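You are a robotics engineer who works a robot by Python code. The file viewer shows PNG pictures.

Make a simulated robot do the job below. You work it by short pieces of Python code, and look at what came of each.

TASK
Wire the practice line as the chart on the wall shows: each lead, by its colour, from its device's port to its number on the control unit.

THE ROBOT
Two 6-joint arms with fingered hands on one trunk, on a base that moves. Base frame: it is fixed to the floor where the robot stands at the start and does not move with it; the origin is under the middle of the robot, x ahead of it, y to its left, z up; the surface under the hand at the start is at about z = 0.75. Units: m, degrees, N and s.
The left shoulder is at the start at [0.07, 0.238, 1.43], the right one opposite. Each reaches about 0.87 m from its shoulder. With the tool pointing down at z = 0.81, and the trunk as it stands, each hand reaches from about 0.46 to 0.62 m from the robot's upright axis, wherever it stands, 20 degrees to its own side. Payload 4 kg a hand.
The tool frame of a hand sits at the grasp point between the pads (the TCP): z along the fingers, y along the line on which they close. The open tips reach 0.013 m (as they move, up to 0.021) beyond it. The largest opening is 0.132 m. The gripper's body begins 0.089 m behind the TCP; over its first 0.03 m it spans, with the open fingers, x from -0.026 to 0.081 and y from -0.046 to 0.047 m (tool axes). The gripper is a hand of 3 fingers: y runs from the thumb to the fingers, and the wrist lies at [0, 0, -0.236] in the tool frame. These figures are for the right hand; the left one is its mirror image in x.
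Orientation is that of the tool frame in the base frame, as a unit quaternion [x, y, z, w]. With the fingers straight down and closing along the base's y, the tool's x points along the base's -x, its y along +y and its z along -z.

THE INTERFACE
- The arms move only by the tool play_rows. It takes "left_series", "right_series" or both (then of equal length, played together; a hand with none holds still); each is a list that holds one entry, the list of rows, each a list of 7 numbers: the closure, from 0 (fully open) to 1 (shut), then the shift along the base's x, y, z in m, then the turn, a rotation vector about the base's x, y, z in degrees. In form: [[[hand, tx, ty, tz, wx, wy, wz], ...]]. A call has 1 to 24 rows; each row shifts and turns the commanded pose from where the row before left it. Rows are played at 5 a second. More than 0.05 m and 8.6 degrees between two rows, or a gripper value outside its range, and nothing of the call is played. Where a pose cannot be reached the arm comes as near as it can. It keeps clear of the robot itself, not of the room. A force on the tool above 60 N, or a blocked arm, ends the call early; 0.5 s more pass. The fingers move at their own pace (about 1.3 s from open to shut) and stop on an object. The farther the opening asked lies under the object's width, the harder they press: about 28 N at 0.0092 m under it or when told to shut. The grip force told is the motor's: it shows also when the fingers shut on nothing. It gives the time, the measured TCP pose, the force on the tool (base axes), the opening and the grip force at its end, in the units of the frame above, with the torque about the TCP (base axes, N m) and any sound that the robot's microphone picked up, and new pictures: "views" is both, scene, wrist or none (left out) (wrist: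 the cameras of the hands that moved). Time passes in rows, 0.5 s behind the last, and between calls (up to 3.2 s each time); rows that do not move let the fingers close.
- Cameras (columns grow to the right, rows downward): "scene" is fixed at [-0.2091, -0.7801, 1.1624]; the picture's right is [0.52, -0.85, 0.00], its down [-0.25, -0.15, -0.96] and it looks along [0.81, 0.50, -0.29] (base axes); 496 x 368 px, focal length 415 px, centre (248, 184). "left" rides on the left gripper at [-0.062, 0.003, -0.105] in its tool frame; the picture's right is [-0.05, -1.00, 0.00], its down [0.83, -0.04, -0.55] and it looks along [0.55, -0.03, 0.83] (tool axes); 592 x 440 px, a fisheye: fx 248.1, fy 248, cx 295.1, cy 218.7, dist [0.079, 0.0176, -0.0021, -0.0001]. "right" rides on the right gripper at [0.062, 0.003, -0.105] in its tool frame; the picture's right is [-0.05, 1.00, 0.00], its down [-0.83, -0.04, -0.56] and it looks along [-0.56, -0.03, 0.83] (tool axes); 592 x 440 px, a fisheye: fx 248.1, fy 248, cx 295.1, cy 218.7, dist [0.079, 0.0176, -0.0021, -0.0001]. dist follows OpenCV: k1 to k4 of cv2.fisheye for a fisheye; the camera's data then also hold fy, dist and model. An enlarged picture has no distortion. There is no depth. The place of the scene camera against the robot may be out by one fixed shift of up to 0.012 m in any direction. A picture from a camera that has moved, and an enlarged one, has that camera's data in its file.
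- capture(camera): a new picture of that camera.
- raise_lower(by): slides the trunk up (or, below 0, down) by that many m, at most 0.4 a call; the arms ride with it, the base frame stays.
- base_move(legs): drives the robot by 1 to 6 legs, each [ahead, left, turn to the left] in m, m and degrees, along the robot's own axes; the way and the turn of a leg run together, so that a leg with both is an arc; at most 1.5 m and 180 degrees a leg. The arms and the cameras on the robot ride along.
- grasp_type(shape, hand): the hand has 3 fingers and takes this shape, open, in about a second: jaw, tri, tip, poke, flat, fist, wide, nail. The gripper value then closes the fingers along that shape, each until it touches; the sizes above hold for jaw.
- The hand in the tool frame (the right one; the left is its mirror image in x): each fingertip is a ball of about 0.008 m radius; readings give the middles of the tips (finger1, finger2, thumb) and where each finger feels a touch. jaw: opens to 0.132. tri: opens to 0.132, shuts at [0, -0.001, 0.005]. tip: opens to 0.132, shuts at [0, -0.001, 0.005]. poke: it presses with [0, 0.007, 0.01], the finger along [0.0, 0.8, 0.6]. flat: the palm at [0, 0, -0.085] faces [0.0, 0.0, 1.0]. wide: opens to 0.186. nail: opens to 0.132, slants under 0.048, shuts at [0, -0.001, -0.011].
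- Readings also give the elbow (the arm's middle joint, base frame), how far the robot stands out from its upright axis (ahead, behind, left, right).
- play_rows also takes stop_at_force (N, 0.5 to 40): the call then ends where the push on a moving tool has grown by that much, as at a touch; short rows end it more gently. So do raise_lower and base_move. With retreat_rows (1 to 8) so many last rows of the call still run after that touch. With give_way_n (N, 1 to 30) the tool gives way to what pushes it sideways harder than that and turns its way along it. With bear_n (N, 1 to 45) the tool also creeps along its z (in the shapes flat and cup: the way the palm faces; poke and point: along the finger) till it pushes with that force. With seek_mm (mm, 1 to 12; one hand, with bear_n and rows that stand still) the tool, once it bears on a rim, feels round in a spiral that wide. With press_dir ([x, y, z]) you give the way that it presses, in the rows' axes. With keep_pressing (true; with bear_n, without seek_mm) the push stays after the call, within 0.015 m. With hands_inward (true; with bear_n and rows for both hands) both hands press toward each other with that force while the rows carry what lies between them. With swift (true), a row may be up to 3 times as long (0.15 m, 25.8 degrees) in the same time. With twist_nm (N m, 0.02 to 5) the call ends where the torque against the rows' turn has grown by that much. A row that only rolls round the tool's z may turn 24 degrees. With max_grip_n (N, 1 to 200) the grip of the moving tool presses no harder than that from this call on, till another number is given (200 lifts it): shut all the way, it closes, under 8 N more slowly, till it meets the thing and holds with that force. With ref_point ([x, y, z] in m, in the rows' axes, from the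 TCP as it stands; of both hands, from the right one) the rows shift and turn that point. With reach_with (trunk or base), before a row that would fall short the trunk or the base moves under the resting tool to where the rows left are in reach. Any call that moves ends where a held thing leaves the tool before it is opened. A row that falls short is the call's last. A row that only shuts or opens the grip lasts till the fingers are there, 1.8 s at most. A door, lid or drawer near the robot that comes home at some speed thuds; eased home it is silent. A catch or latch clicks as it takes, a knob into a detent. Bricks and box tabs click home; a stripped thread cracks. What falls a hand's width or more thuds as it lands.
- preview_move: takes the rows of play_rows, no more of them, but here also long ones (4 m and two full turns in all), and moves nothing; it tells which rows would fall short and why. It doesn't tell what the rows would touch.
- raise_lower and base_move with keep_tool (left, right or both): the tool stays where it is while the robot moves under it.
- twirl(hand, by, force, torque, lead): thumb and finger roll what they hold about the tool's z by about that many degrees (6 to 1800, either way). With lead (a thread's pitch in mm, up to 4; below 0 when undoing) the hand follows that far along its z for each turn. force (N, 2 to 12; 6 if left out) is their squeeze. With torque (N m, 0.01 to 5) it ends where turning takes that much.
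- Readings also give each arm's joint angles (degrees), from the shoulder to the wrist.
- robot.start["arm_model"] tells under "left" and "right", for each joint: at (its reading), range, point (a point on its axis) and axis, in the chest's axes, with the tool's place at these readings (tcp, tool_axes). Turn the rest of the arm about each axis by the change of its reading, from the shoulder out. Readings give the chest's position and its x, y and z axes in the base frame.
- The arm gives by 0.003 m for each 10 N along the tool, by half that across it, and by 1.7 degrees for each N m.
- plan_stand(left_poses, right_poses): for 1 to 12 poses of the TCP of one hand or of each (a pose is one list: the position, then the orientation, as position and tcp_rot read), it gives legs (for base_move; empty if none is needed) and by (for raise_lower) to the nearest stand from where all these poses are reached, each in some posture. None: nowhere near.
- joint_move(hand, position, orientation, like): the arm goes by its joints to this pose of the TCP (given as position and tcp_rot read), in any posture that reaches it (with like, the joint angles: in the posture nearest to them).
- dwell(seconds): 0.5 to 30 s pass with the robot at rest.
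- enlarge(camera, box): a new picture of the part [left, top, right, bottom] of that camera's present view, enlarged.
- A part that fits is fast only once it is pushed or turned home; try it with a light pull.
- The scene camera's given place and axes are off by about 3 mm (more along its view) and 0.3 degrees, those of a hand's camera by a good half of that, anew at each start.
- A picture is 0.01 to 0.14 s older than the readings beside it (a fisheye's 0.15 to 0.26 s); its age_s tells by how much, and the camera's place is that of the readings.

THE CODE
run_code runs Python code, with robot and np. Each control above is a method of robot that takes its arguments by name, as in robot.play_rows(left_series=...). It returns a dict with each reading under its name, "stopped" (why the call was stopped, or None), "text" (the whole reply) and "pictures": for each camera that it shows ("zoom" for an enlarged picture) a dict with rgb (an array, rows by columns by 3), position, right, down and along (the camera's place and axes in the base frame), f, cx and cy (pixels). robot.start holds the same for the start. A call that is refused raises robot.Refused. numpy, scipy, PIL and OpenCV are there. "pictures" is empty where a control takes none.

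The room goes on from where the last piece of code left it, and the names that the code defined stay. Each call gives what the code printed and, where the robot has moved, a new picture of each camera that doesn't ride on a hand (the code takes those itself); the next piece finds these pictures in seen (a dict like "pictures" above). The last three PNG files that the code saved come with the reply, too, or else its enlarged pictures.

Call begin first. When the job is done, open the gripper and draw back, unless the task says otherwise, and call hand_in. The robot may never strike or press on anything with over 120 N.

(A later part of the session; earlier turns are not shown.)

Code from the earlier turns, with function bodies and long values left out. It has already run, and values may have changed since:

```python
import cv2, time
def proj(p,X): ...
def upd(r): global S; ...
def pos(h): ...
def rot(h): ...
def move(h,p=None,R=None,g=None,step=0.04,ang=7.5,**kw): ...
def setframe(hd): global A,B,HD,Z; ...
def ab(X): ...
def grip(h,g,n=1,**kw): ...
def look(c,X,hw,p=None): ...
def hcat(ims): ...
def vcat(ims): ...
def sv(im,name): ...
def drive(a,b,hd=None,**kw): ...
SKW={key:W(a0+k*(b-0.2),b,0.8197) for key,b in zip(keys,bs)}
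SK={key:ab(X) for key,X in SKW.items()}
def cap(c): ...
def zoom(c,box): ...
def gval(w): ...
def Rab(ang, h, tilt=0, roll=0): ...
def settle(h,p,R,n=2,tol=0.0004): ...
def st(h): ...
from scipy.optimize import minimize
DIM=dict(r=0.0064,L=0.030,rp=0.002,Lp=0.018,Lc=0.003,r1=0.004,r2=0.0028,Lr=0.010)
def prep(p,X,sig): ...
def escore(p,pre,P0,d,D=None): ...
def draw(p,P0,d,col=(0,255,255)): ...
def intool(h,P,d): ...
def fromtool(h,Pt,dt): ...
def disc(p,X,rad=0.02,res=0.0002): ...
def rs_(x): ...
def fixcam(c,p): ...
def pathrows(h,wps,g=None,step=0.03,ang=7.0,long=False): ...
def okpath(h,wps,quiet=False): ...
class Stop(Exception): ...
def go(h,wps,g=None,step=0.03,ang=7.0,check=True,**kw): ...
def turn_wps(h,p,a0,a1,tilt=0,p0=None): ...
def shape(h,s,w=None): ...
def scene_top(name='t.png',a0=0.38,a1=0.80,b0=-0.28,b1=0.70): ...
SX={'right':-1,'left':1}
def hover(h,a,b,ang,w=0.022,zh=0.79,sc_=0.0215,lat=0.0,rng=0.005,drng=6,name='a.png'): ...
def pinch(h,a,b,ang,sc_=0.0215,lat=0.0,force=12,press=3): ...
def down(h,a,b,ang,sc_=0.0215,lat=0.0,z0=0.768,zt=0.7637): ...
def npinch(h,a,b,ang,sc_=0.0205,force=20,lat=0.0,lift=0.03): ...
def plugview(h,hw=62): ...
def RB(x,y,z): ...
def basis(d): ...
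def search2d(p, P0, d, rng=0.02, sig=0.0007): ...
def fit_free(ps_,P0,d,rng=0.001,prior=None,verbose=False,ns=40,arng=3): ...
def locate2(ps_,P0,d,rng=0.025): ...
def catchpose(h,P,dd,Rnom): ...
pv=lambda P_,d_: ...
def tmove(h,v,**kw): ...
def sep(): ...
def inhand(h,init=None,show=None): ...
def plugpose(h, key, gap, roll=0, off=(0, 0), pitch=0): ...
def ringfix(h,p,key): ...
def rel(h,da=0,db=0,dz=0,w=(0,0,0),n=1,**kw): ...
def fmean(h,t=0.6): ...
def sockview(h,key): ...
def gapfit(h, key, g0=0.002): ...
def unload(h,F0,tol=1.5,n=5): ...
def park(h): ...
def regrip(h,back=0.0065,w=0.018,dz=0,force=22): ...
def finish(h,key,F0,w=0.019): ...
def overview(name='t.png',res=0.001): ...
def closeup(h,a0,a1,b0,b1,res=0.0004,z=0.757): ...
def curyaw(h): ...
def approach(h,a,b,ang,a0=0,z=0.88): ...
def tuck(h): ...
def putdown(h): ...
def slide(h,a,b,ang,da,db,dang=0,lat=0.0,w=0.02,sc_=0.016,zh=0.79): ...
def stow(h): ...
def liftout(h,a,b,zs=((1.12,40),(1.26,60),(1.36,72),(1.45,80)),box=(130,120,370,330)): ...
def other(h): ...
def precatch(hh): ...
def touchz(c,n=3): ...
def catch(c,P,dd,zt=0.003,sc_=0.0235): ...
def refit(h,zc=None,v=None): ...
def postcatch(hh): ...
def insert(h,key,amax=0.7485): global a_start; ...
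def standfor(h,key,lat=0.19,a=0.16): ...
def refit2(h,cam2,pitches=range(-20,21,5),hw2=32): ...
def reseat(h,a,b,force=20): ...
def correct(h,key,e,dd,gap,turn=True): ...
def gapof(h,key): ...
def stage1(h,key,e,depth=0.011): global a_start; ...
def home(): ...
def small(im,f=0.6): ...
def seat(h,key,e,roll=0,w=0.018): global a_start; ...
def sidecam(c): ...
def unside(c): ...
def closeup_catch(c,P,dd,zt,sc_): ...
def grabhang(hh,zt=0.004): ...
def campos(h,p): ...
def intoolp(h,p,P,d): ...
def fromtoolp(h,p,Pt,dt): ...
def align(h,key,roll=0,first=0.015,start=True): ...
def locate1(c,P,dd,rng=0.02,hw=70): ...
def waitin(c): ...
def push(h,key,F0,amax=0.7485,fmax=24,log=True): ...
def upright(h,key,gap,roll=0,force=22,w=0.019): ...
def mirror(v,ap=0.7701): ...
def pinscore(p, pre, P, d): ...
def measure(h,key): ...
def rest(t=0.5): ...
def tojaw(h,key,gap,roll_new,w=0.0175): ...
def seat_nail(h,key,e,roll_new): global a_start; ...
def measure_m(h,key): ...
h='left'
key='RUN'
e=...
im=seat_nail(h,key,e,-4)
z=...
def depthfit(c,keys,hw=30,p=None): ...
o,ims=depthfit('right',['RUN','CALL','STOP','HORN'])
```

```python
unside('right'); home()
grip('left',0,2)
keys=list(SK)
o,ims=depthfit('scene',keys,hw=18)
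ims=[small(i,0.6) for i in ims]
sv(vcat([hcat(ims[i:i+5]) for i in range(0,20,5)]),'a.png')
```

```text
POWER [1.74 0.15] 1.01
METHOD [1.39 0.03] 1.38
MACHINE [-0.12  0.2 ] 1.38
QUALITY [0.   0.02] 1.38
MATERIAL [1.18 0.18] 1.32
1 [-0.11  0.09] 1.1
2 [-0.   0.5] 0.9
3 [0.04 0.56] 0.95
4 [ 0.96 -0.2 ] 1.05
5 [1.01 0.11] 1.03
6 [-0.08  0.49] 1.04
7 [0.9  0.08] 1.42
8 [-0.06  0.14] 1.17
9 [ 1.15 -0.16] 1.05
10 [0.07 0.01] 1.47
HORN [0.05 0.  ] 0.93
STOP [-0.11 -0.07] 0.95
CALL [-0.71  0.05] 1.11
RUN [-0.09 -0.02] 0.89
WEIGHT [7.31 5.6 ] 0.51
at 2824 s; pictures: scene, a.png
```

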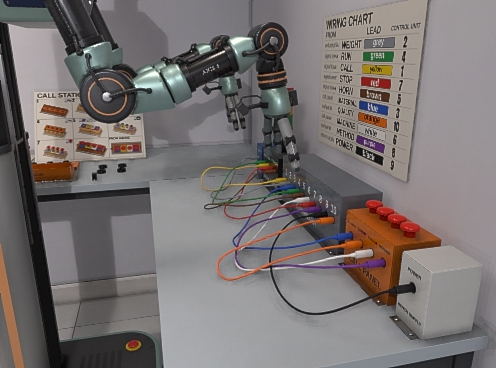

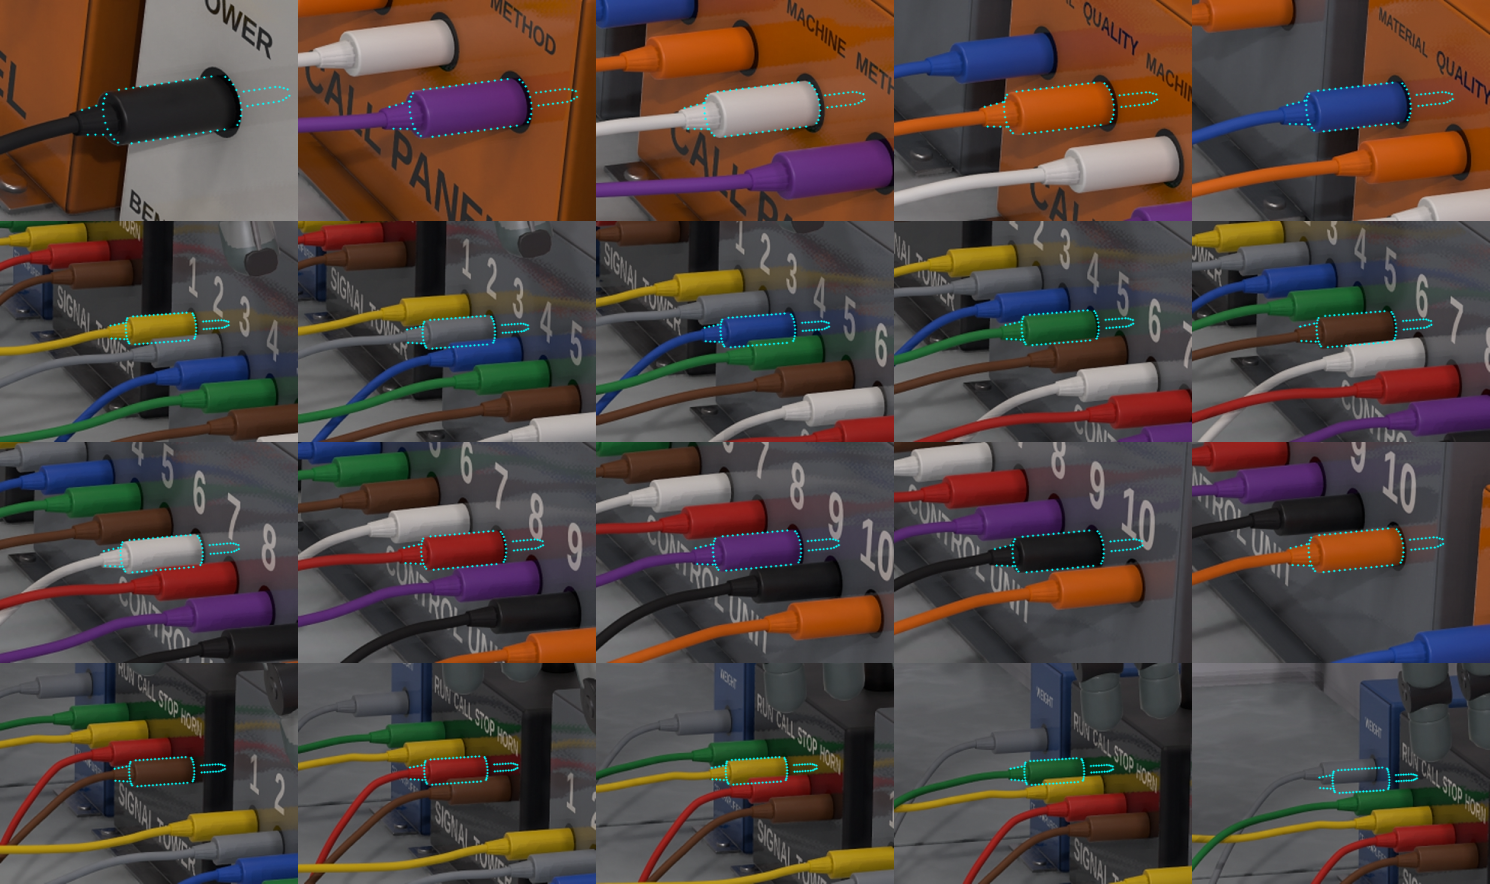

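```python
h='left'; key='CALL'
standfor(h,key)
R=Rab(0,h,0,-11); G=SKW[key]-0.0006*A-R.apply([SX[h]*0.0245,-0.001,0.0042])
go(h,[(G-0.03*A+0.075*Z,R)],step=0.015)
shape(h,'jaw',0.017)
G1=G-R.apply([0,0,0.022]); go(h,[(G1,R)],step=0.01,stop_at_force=4); rest(); settle(h,G1,R,n=2,tol=0.001); st(h)
z1=look(h,SKW[key]-0.02*A,75); z2=look('scene',SKW[key]+0.07*Z,45)
sv(hcat([z1['rgb'],z2['rgb']]),'a.png')
```

```text
base [  0.1592   0.3483 -44.2   ] None
left abz [0.7439 0.5379 0.8458] rot [-10.8   0.4   0.1] F [ 0.3 -0.1  0.6] w 0.017 gf 0.0 q [34, 0, 0, 51, 11, -85, -91]
at 2836 s; pictures: scene, a.png
```

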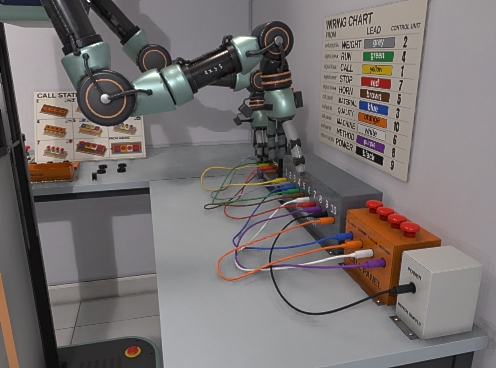

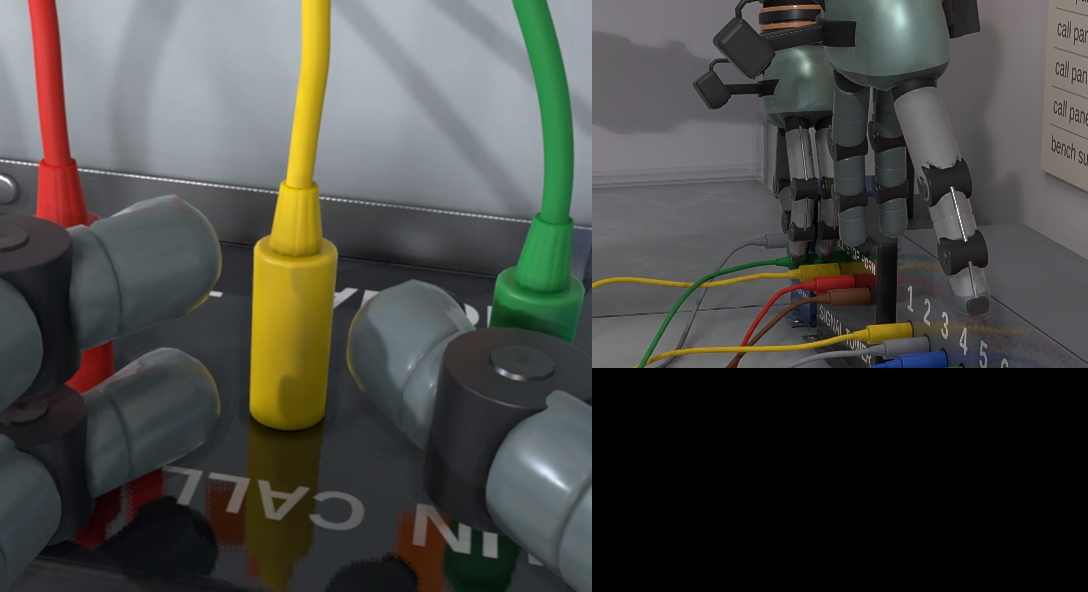

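```python
r=move(h,G,R,step=0.003,stop_at_force=4); rest(); st(h)
if r['stopped']:
    print('touched',r['stopped'])
else:
    F0=fmean(h,1)
    grip(h,1.0,1,max_grip_n=5); print('touch z',touchz(h,2)); grip(h,1.0,2,max_grip_n=20); rest(); st(h)
    for i in range(8):
        rel(h,0.001,n=1,stop_at_force=12); F=fmean(h)-F0; print(ab(pos(h)).round(4),F.round(1))
        if -F[0]>17: break
    unload(h,F0,tol=2.5,n=5)
z1=look(h,SKW[key]-0.02*A,75); sv(z1['rgb'],'a.png')
```

```text
left abz [0.7451 0.5339 0.823 ] rot [-11.  -0.  -0.] F [-0.2 -0.5  1.1] w 0.017 gf 0.0 q [35, -1, 0, 44, 10, -79, -92]
touch z 0.0035833333333333338
left abz [0.7449 0.5339 0.8227] rot [-11.1  -0.1  -0. ] F [ 0.1  1.8 -0.9] w 0.0073 gf 19.7 q [35, -1, 0, 44, 10, -79, -92]
[0.7451 0.5339 0.8228] [-3.7  2.  -2.1]
[0.7451 0.5339 0.8229] [-2.9  1.2 -2.6]
[0.7452 0.5339 0.8231] [-6.   1.3 -2.2]
[0.7454 0.5338 0.8228] [-6.6  1.6 -1.2]
[0.7456 0.5339 0.8225] [-9.4  1.2 -0.2]
[0.7458 0.5339 0.8226] [-11.1   0.9  -0.9]
[0.7466 0.5344 0.8241] [-11.7   0.9  -0.5]
[0.7466 0.5344 0.8241] [-12.7   0.7   0.6]
unloaded [-0.4 -2.8 -0.1] [0.7459 0.5341 0.8213]
at 2857 s; pictures: scene, a.png
```

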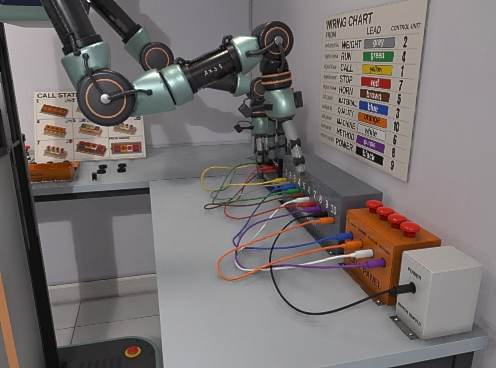

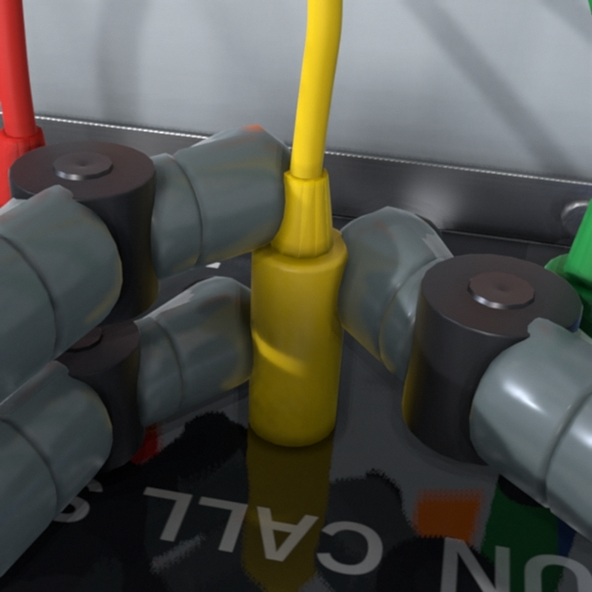

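```python
for i in range(8):
    rel(h,0.0018 if i<3 else 0.0012,n=1,stop_at_force=12); F=fmean(h)-F0; print(ab(pos(h)).round(4),F.round(1))
    if -F[0]>18: break
unload(h,F0,tol=3,n=5)
grip(h,gval(0.017),2)
up=-rot(h).apply([0,0,1.]); d=ab(up)*0.035
rel(h,d[0]-0.003,d[1],d[2],n=6,stop_at_force=5); rel(h,-0.035,0,0.025,n=3); rest()
home(); grip('left',0,2)
o,ims=depthfit('scene',['RUN','CALL','STOP','HORN'],hw=18)
sv(hcat([small(i,0.8) for i in ims]),'a.png')
```

```text
[0.746  0.5339 0.8213] [-3.3  1.1  0. ]
[0.7464 0.5338 0.8212] [-7.9  1.1  0.3]
[0.7465 0.5339 0.8211] [-8.6 -0.3  0.3]
[0.7466 0.5339 0.821 ] [-9.9 -0.3  1.1]
[0.7472 0.5341 0.8227] [-11.8   1.1   0. ]
[0.7472 0.5331 0.8236] [-13.3   1.9  -0.1]
[0.7476 0.5331 0.8234] [-16.5   0.5   0.6]
[0.747  0.5341 0.8214] [-19.1  -0.9  -0.8]
unloaded [-2.2 -0.3  0. ] [0.7454 0.5339 0.8226]
RUN [-0.19  0.39] 0.86
CALL [-0.03 -0.44] 1.11
STOP [-0.14 -0.08] 0.96
HORN [0.09 0.04] 0.93
at 2880 s; pictures: scene, a.png
```

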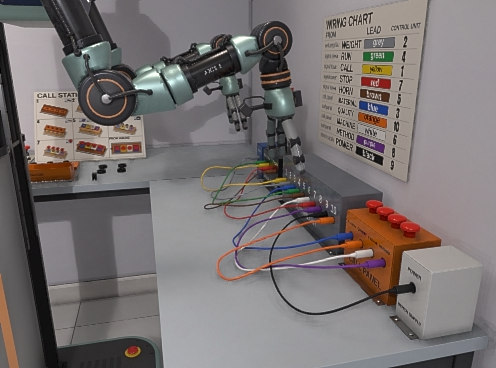

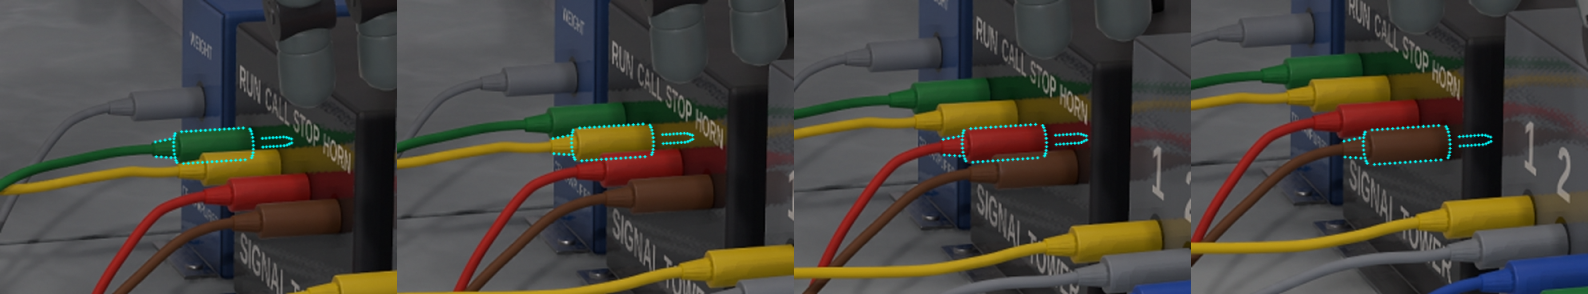

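```python
def strip(c,k,hw=18,res=0.0001):
    z=look(c,SKW[k]-0.02*A,hw)
    view=SKW[k]-z['position']; n=np.cross(view,A); n/=np.linalg.norm(n)
    if n[2]>0: n=-n
    ts=np.arange(-0.048,0.008,res); ss=np.arange(-0.009,0.009,res)
    X=SKW[k]+ts[None,:,None]*A+ss[:,None,None]*n
    u=proj(z,X.reshape(-1,3)).reshape(len(ss),len(ts),2).astype(np.float32)
    im=cv2.remap(z['rgb'],u[...,0],u[...,1],cv2.INTER_LINEAR)
    im=(255*(im/255.)**0.7).astype(np.uint8)
    for t in (0,-0.0295,-0.0395):
        x=int(round((t+0.048)/res)); im[::6,x]=(0,255,255); im[1::6,x]=(0,255,255)
    cv2.putText(im,k,(3,22),cv2.FONT_HERSHEY_SIMPLEX,0.7,(255,255,0),2)
    return im
ims=[strip('scene',k) for k in keys]
sv(hcat([vcat(ims[:7]),vcat(ims[7:14]),vcat(ims[14:])]),'a.png')
```

```text
at 2880 s; pictures: a.png
```

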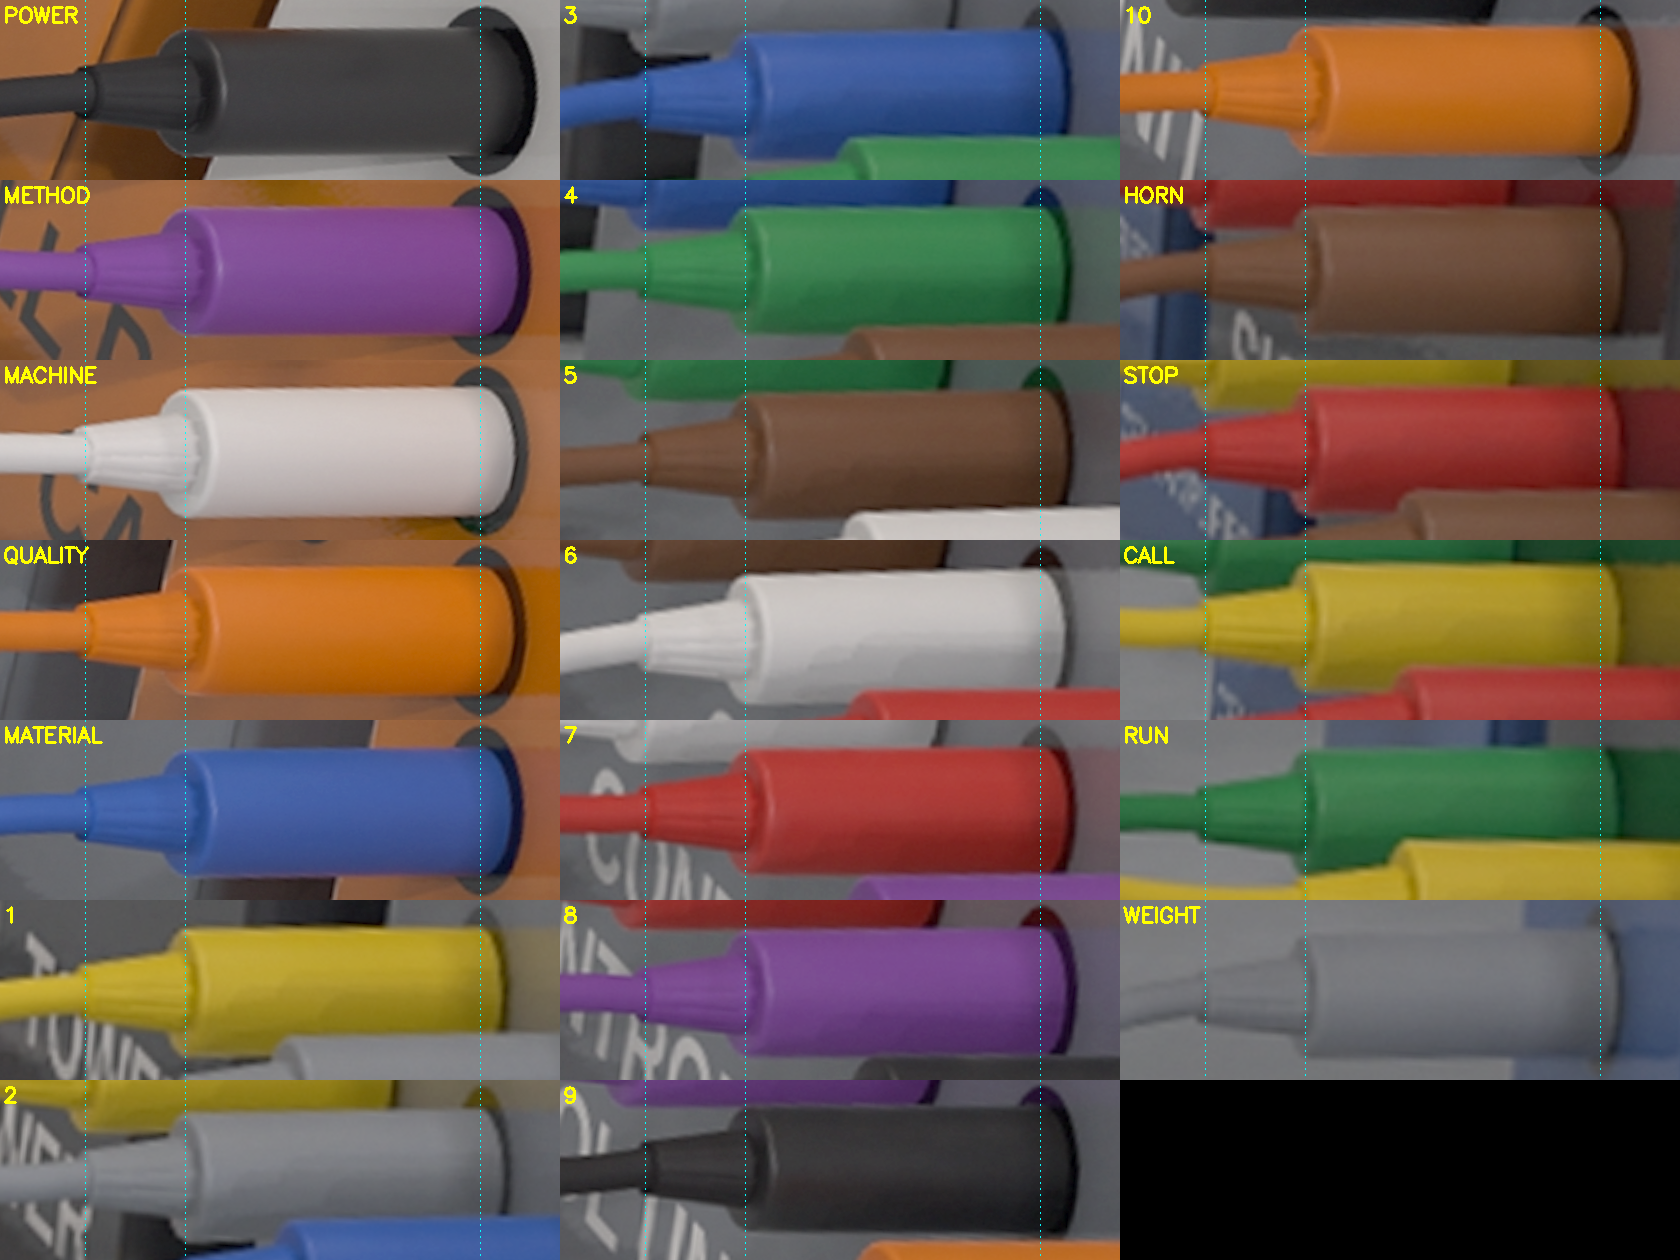

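```python
grip('right',0,1); grip('left',0,1)
drive(0.0,0.30)
rest(3); st('left'); st('right')
p=cap('scene'); s0=robot.start['pictures']['scene']['rgb']
sv(cv2.resize(hcat([s0,p['rgb']]),None,fx=1.7,fy=1.7,interpolation=cv2.INTER_CUBIC),'a.png')
z1=zoom('scene',[310,0,440,185]); z2=zoom('scene',[190,130,340,240]); z3=zoom('scene',[290,190,490,340])
sv(hcat([z1['rgb'],z2['rgb'],z3['rgb']]),'b.png')
```

```text
base [  0.0006   0.2986 -44.5   ] None
left abz [0.5223 0.5505 0.9488] rot [ -0.2 -10.1  -0. ] F [-0.4  0.1 -0.6] w 0.1316 gf 0.0 q [14, 3, 0, 100, 4, -103, -89]
right abz [0.5207 0.0482 0.9497] rot [  0.  -10.   -0.2] F [ 0.8 -0.3  0.5] w 0.1312 gf 0.0 q [14, 2, 0, 100, 2, -103, -90]
at 2885 s; pictures: scene, a.png, b.png
```

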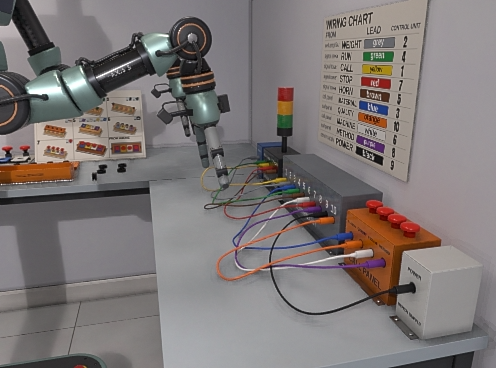

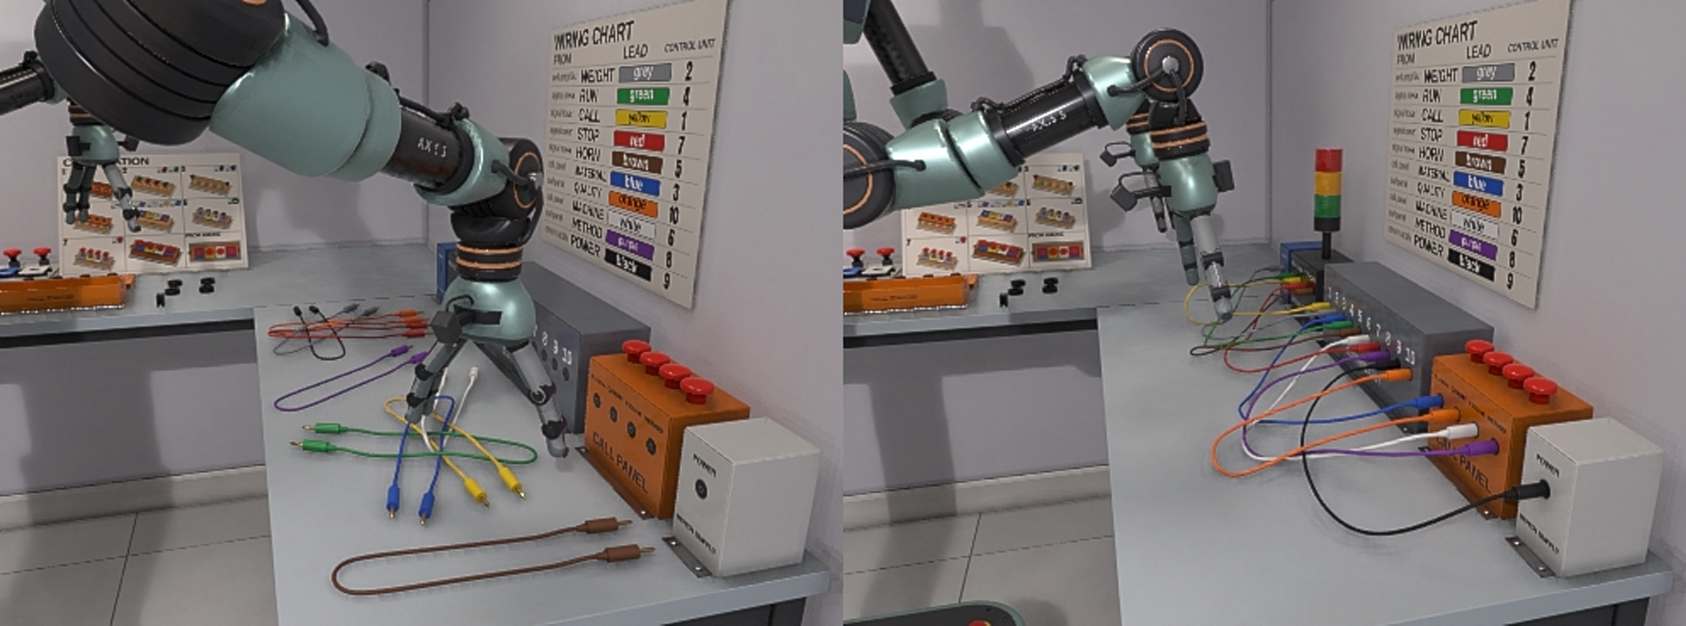

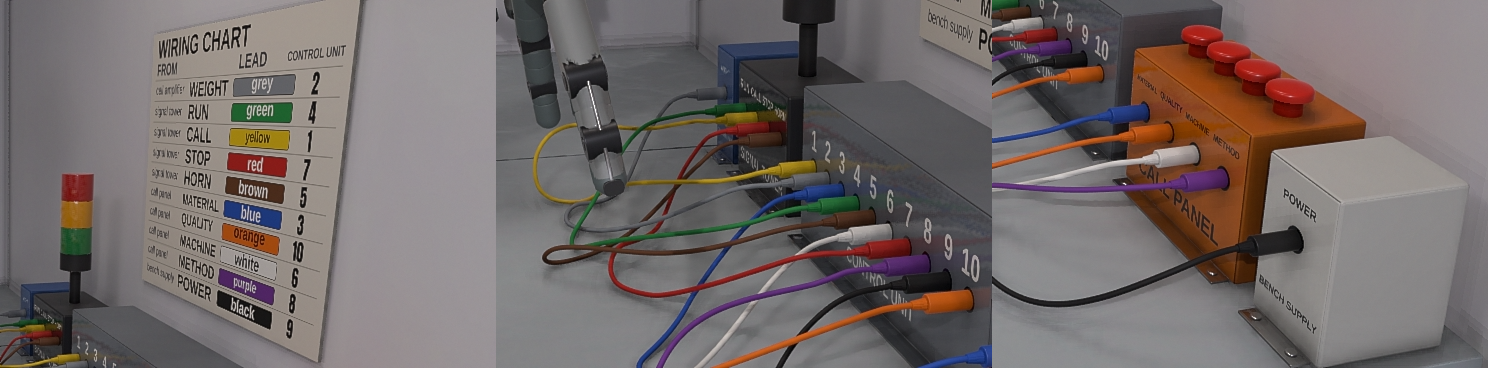

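```python
for h_,s in (('left',1),('right',-1)):
    go(h_,[(RB(0.50,0.25*s,1.05),Rab(0,h_,25))],g=0)
r=upd(robot.dwell(seconds=8)); st('left'); st('right')
ims=[small(strip('scene',k),0.7) for k in keys]
sv(hcat([vcat(ims[i:i+5]) for i in range(0,20,5)]),'a.png')
```

```text
left abz [0.4983 0.5461 1.0516] rot [  0.1 -25.   -0.1] F [-0.2  0.1  0.2] w 0.1316 gf 0.1 q [7, 4, 0, 125, 4, -107, -88]
right abz [0.502  0.0486 1.0536] rot [ -0.  -24.7  -0.2] F [ 0.4  1.2 -0.2] w 0.1312 gf 0.0 q [9, 4, 0, 124, 4, -108, -88]
at 2896 s; pictures: scene, a.png
```

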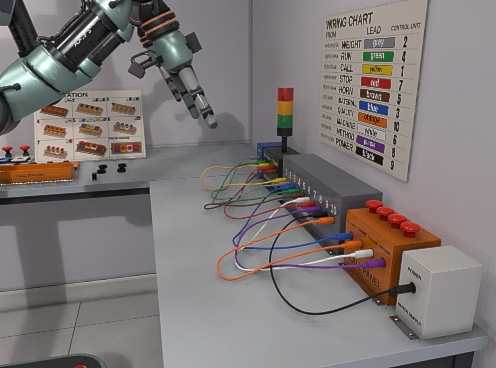

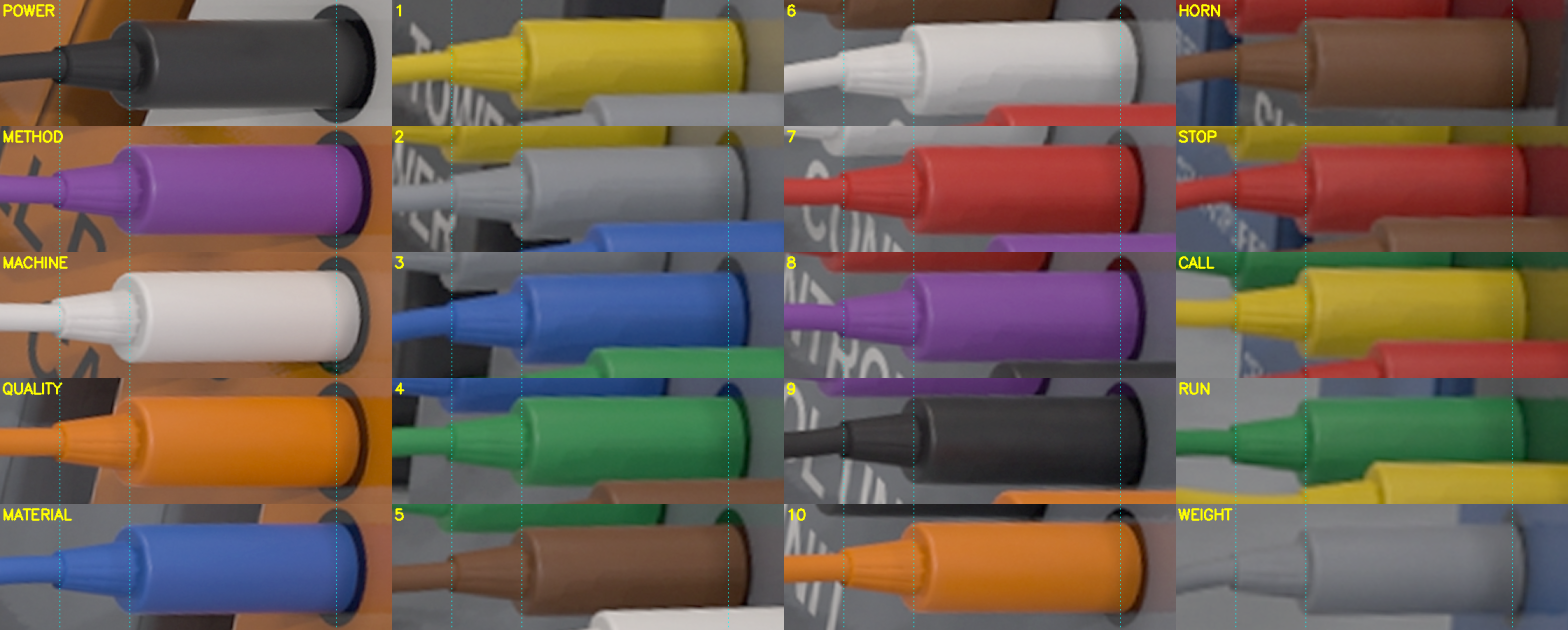

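Request:
hand_in()

```text
Handed in.
```

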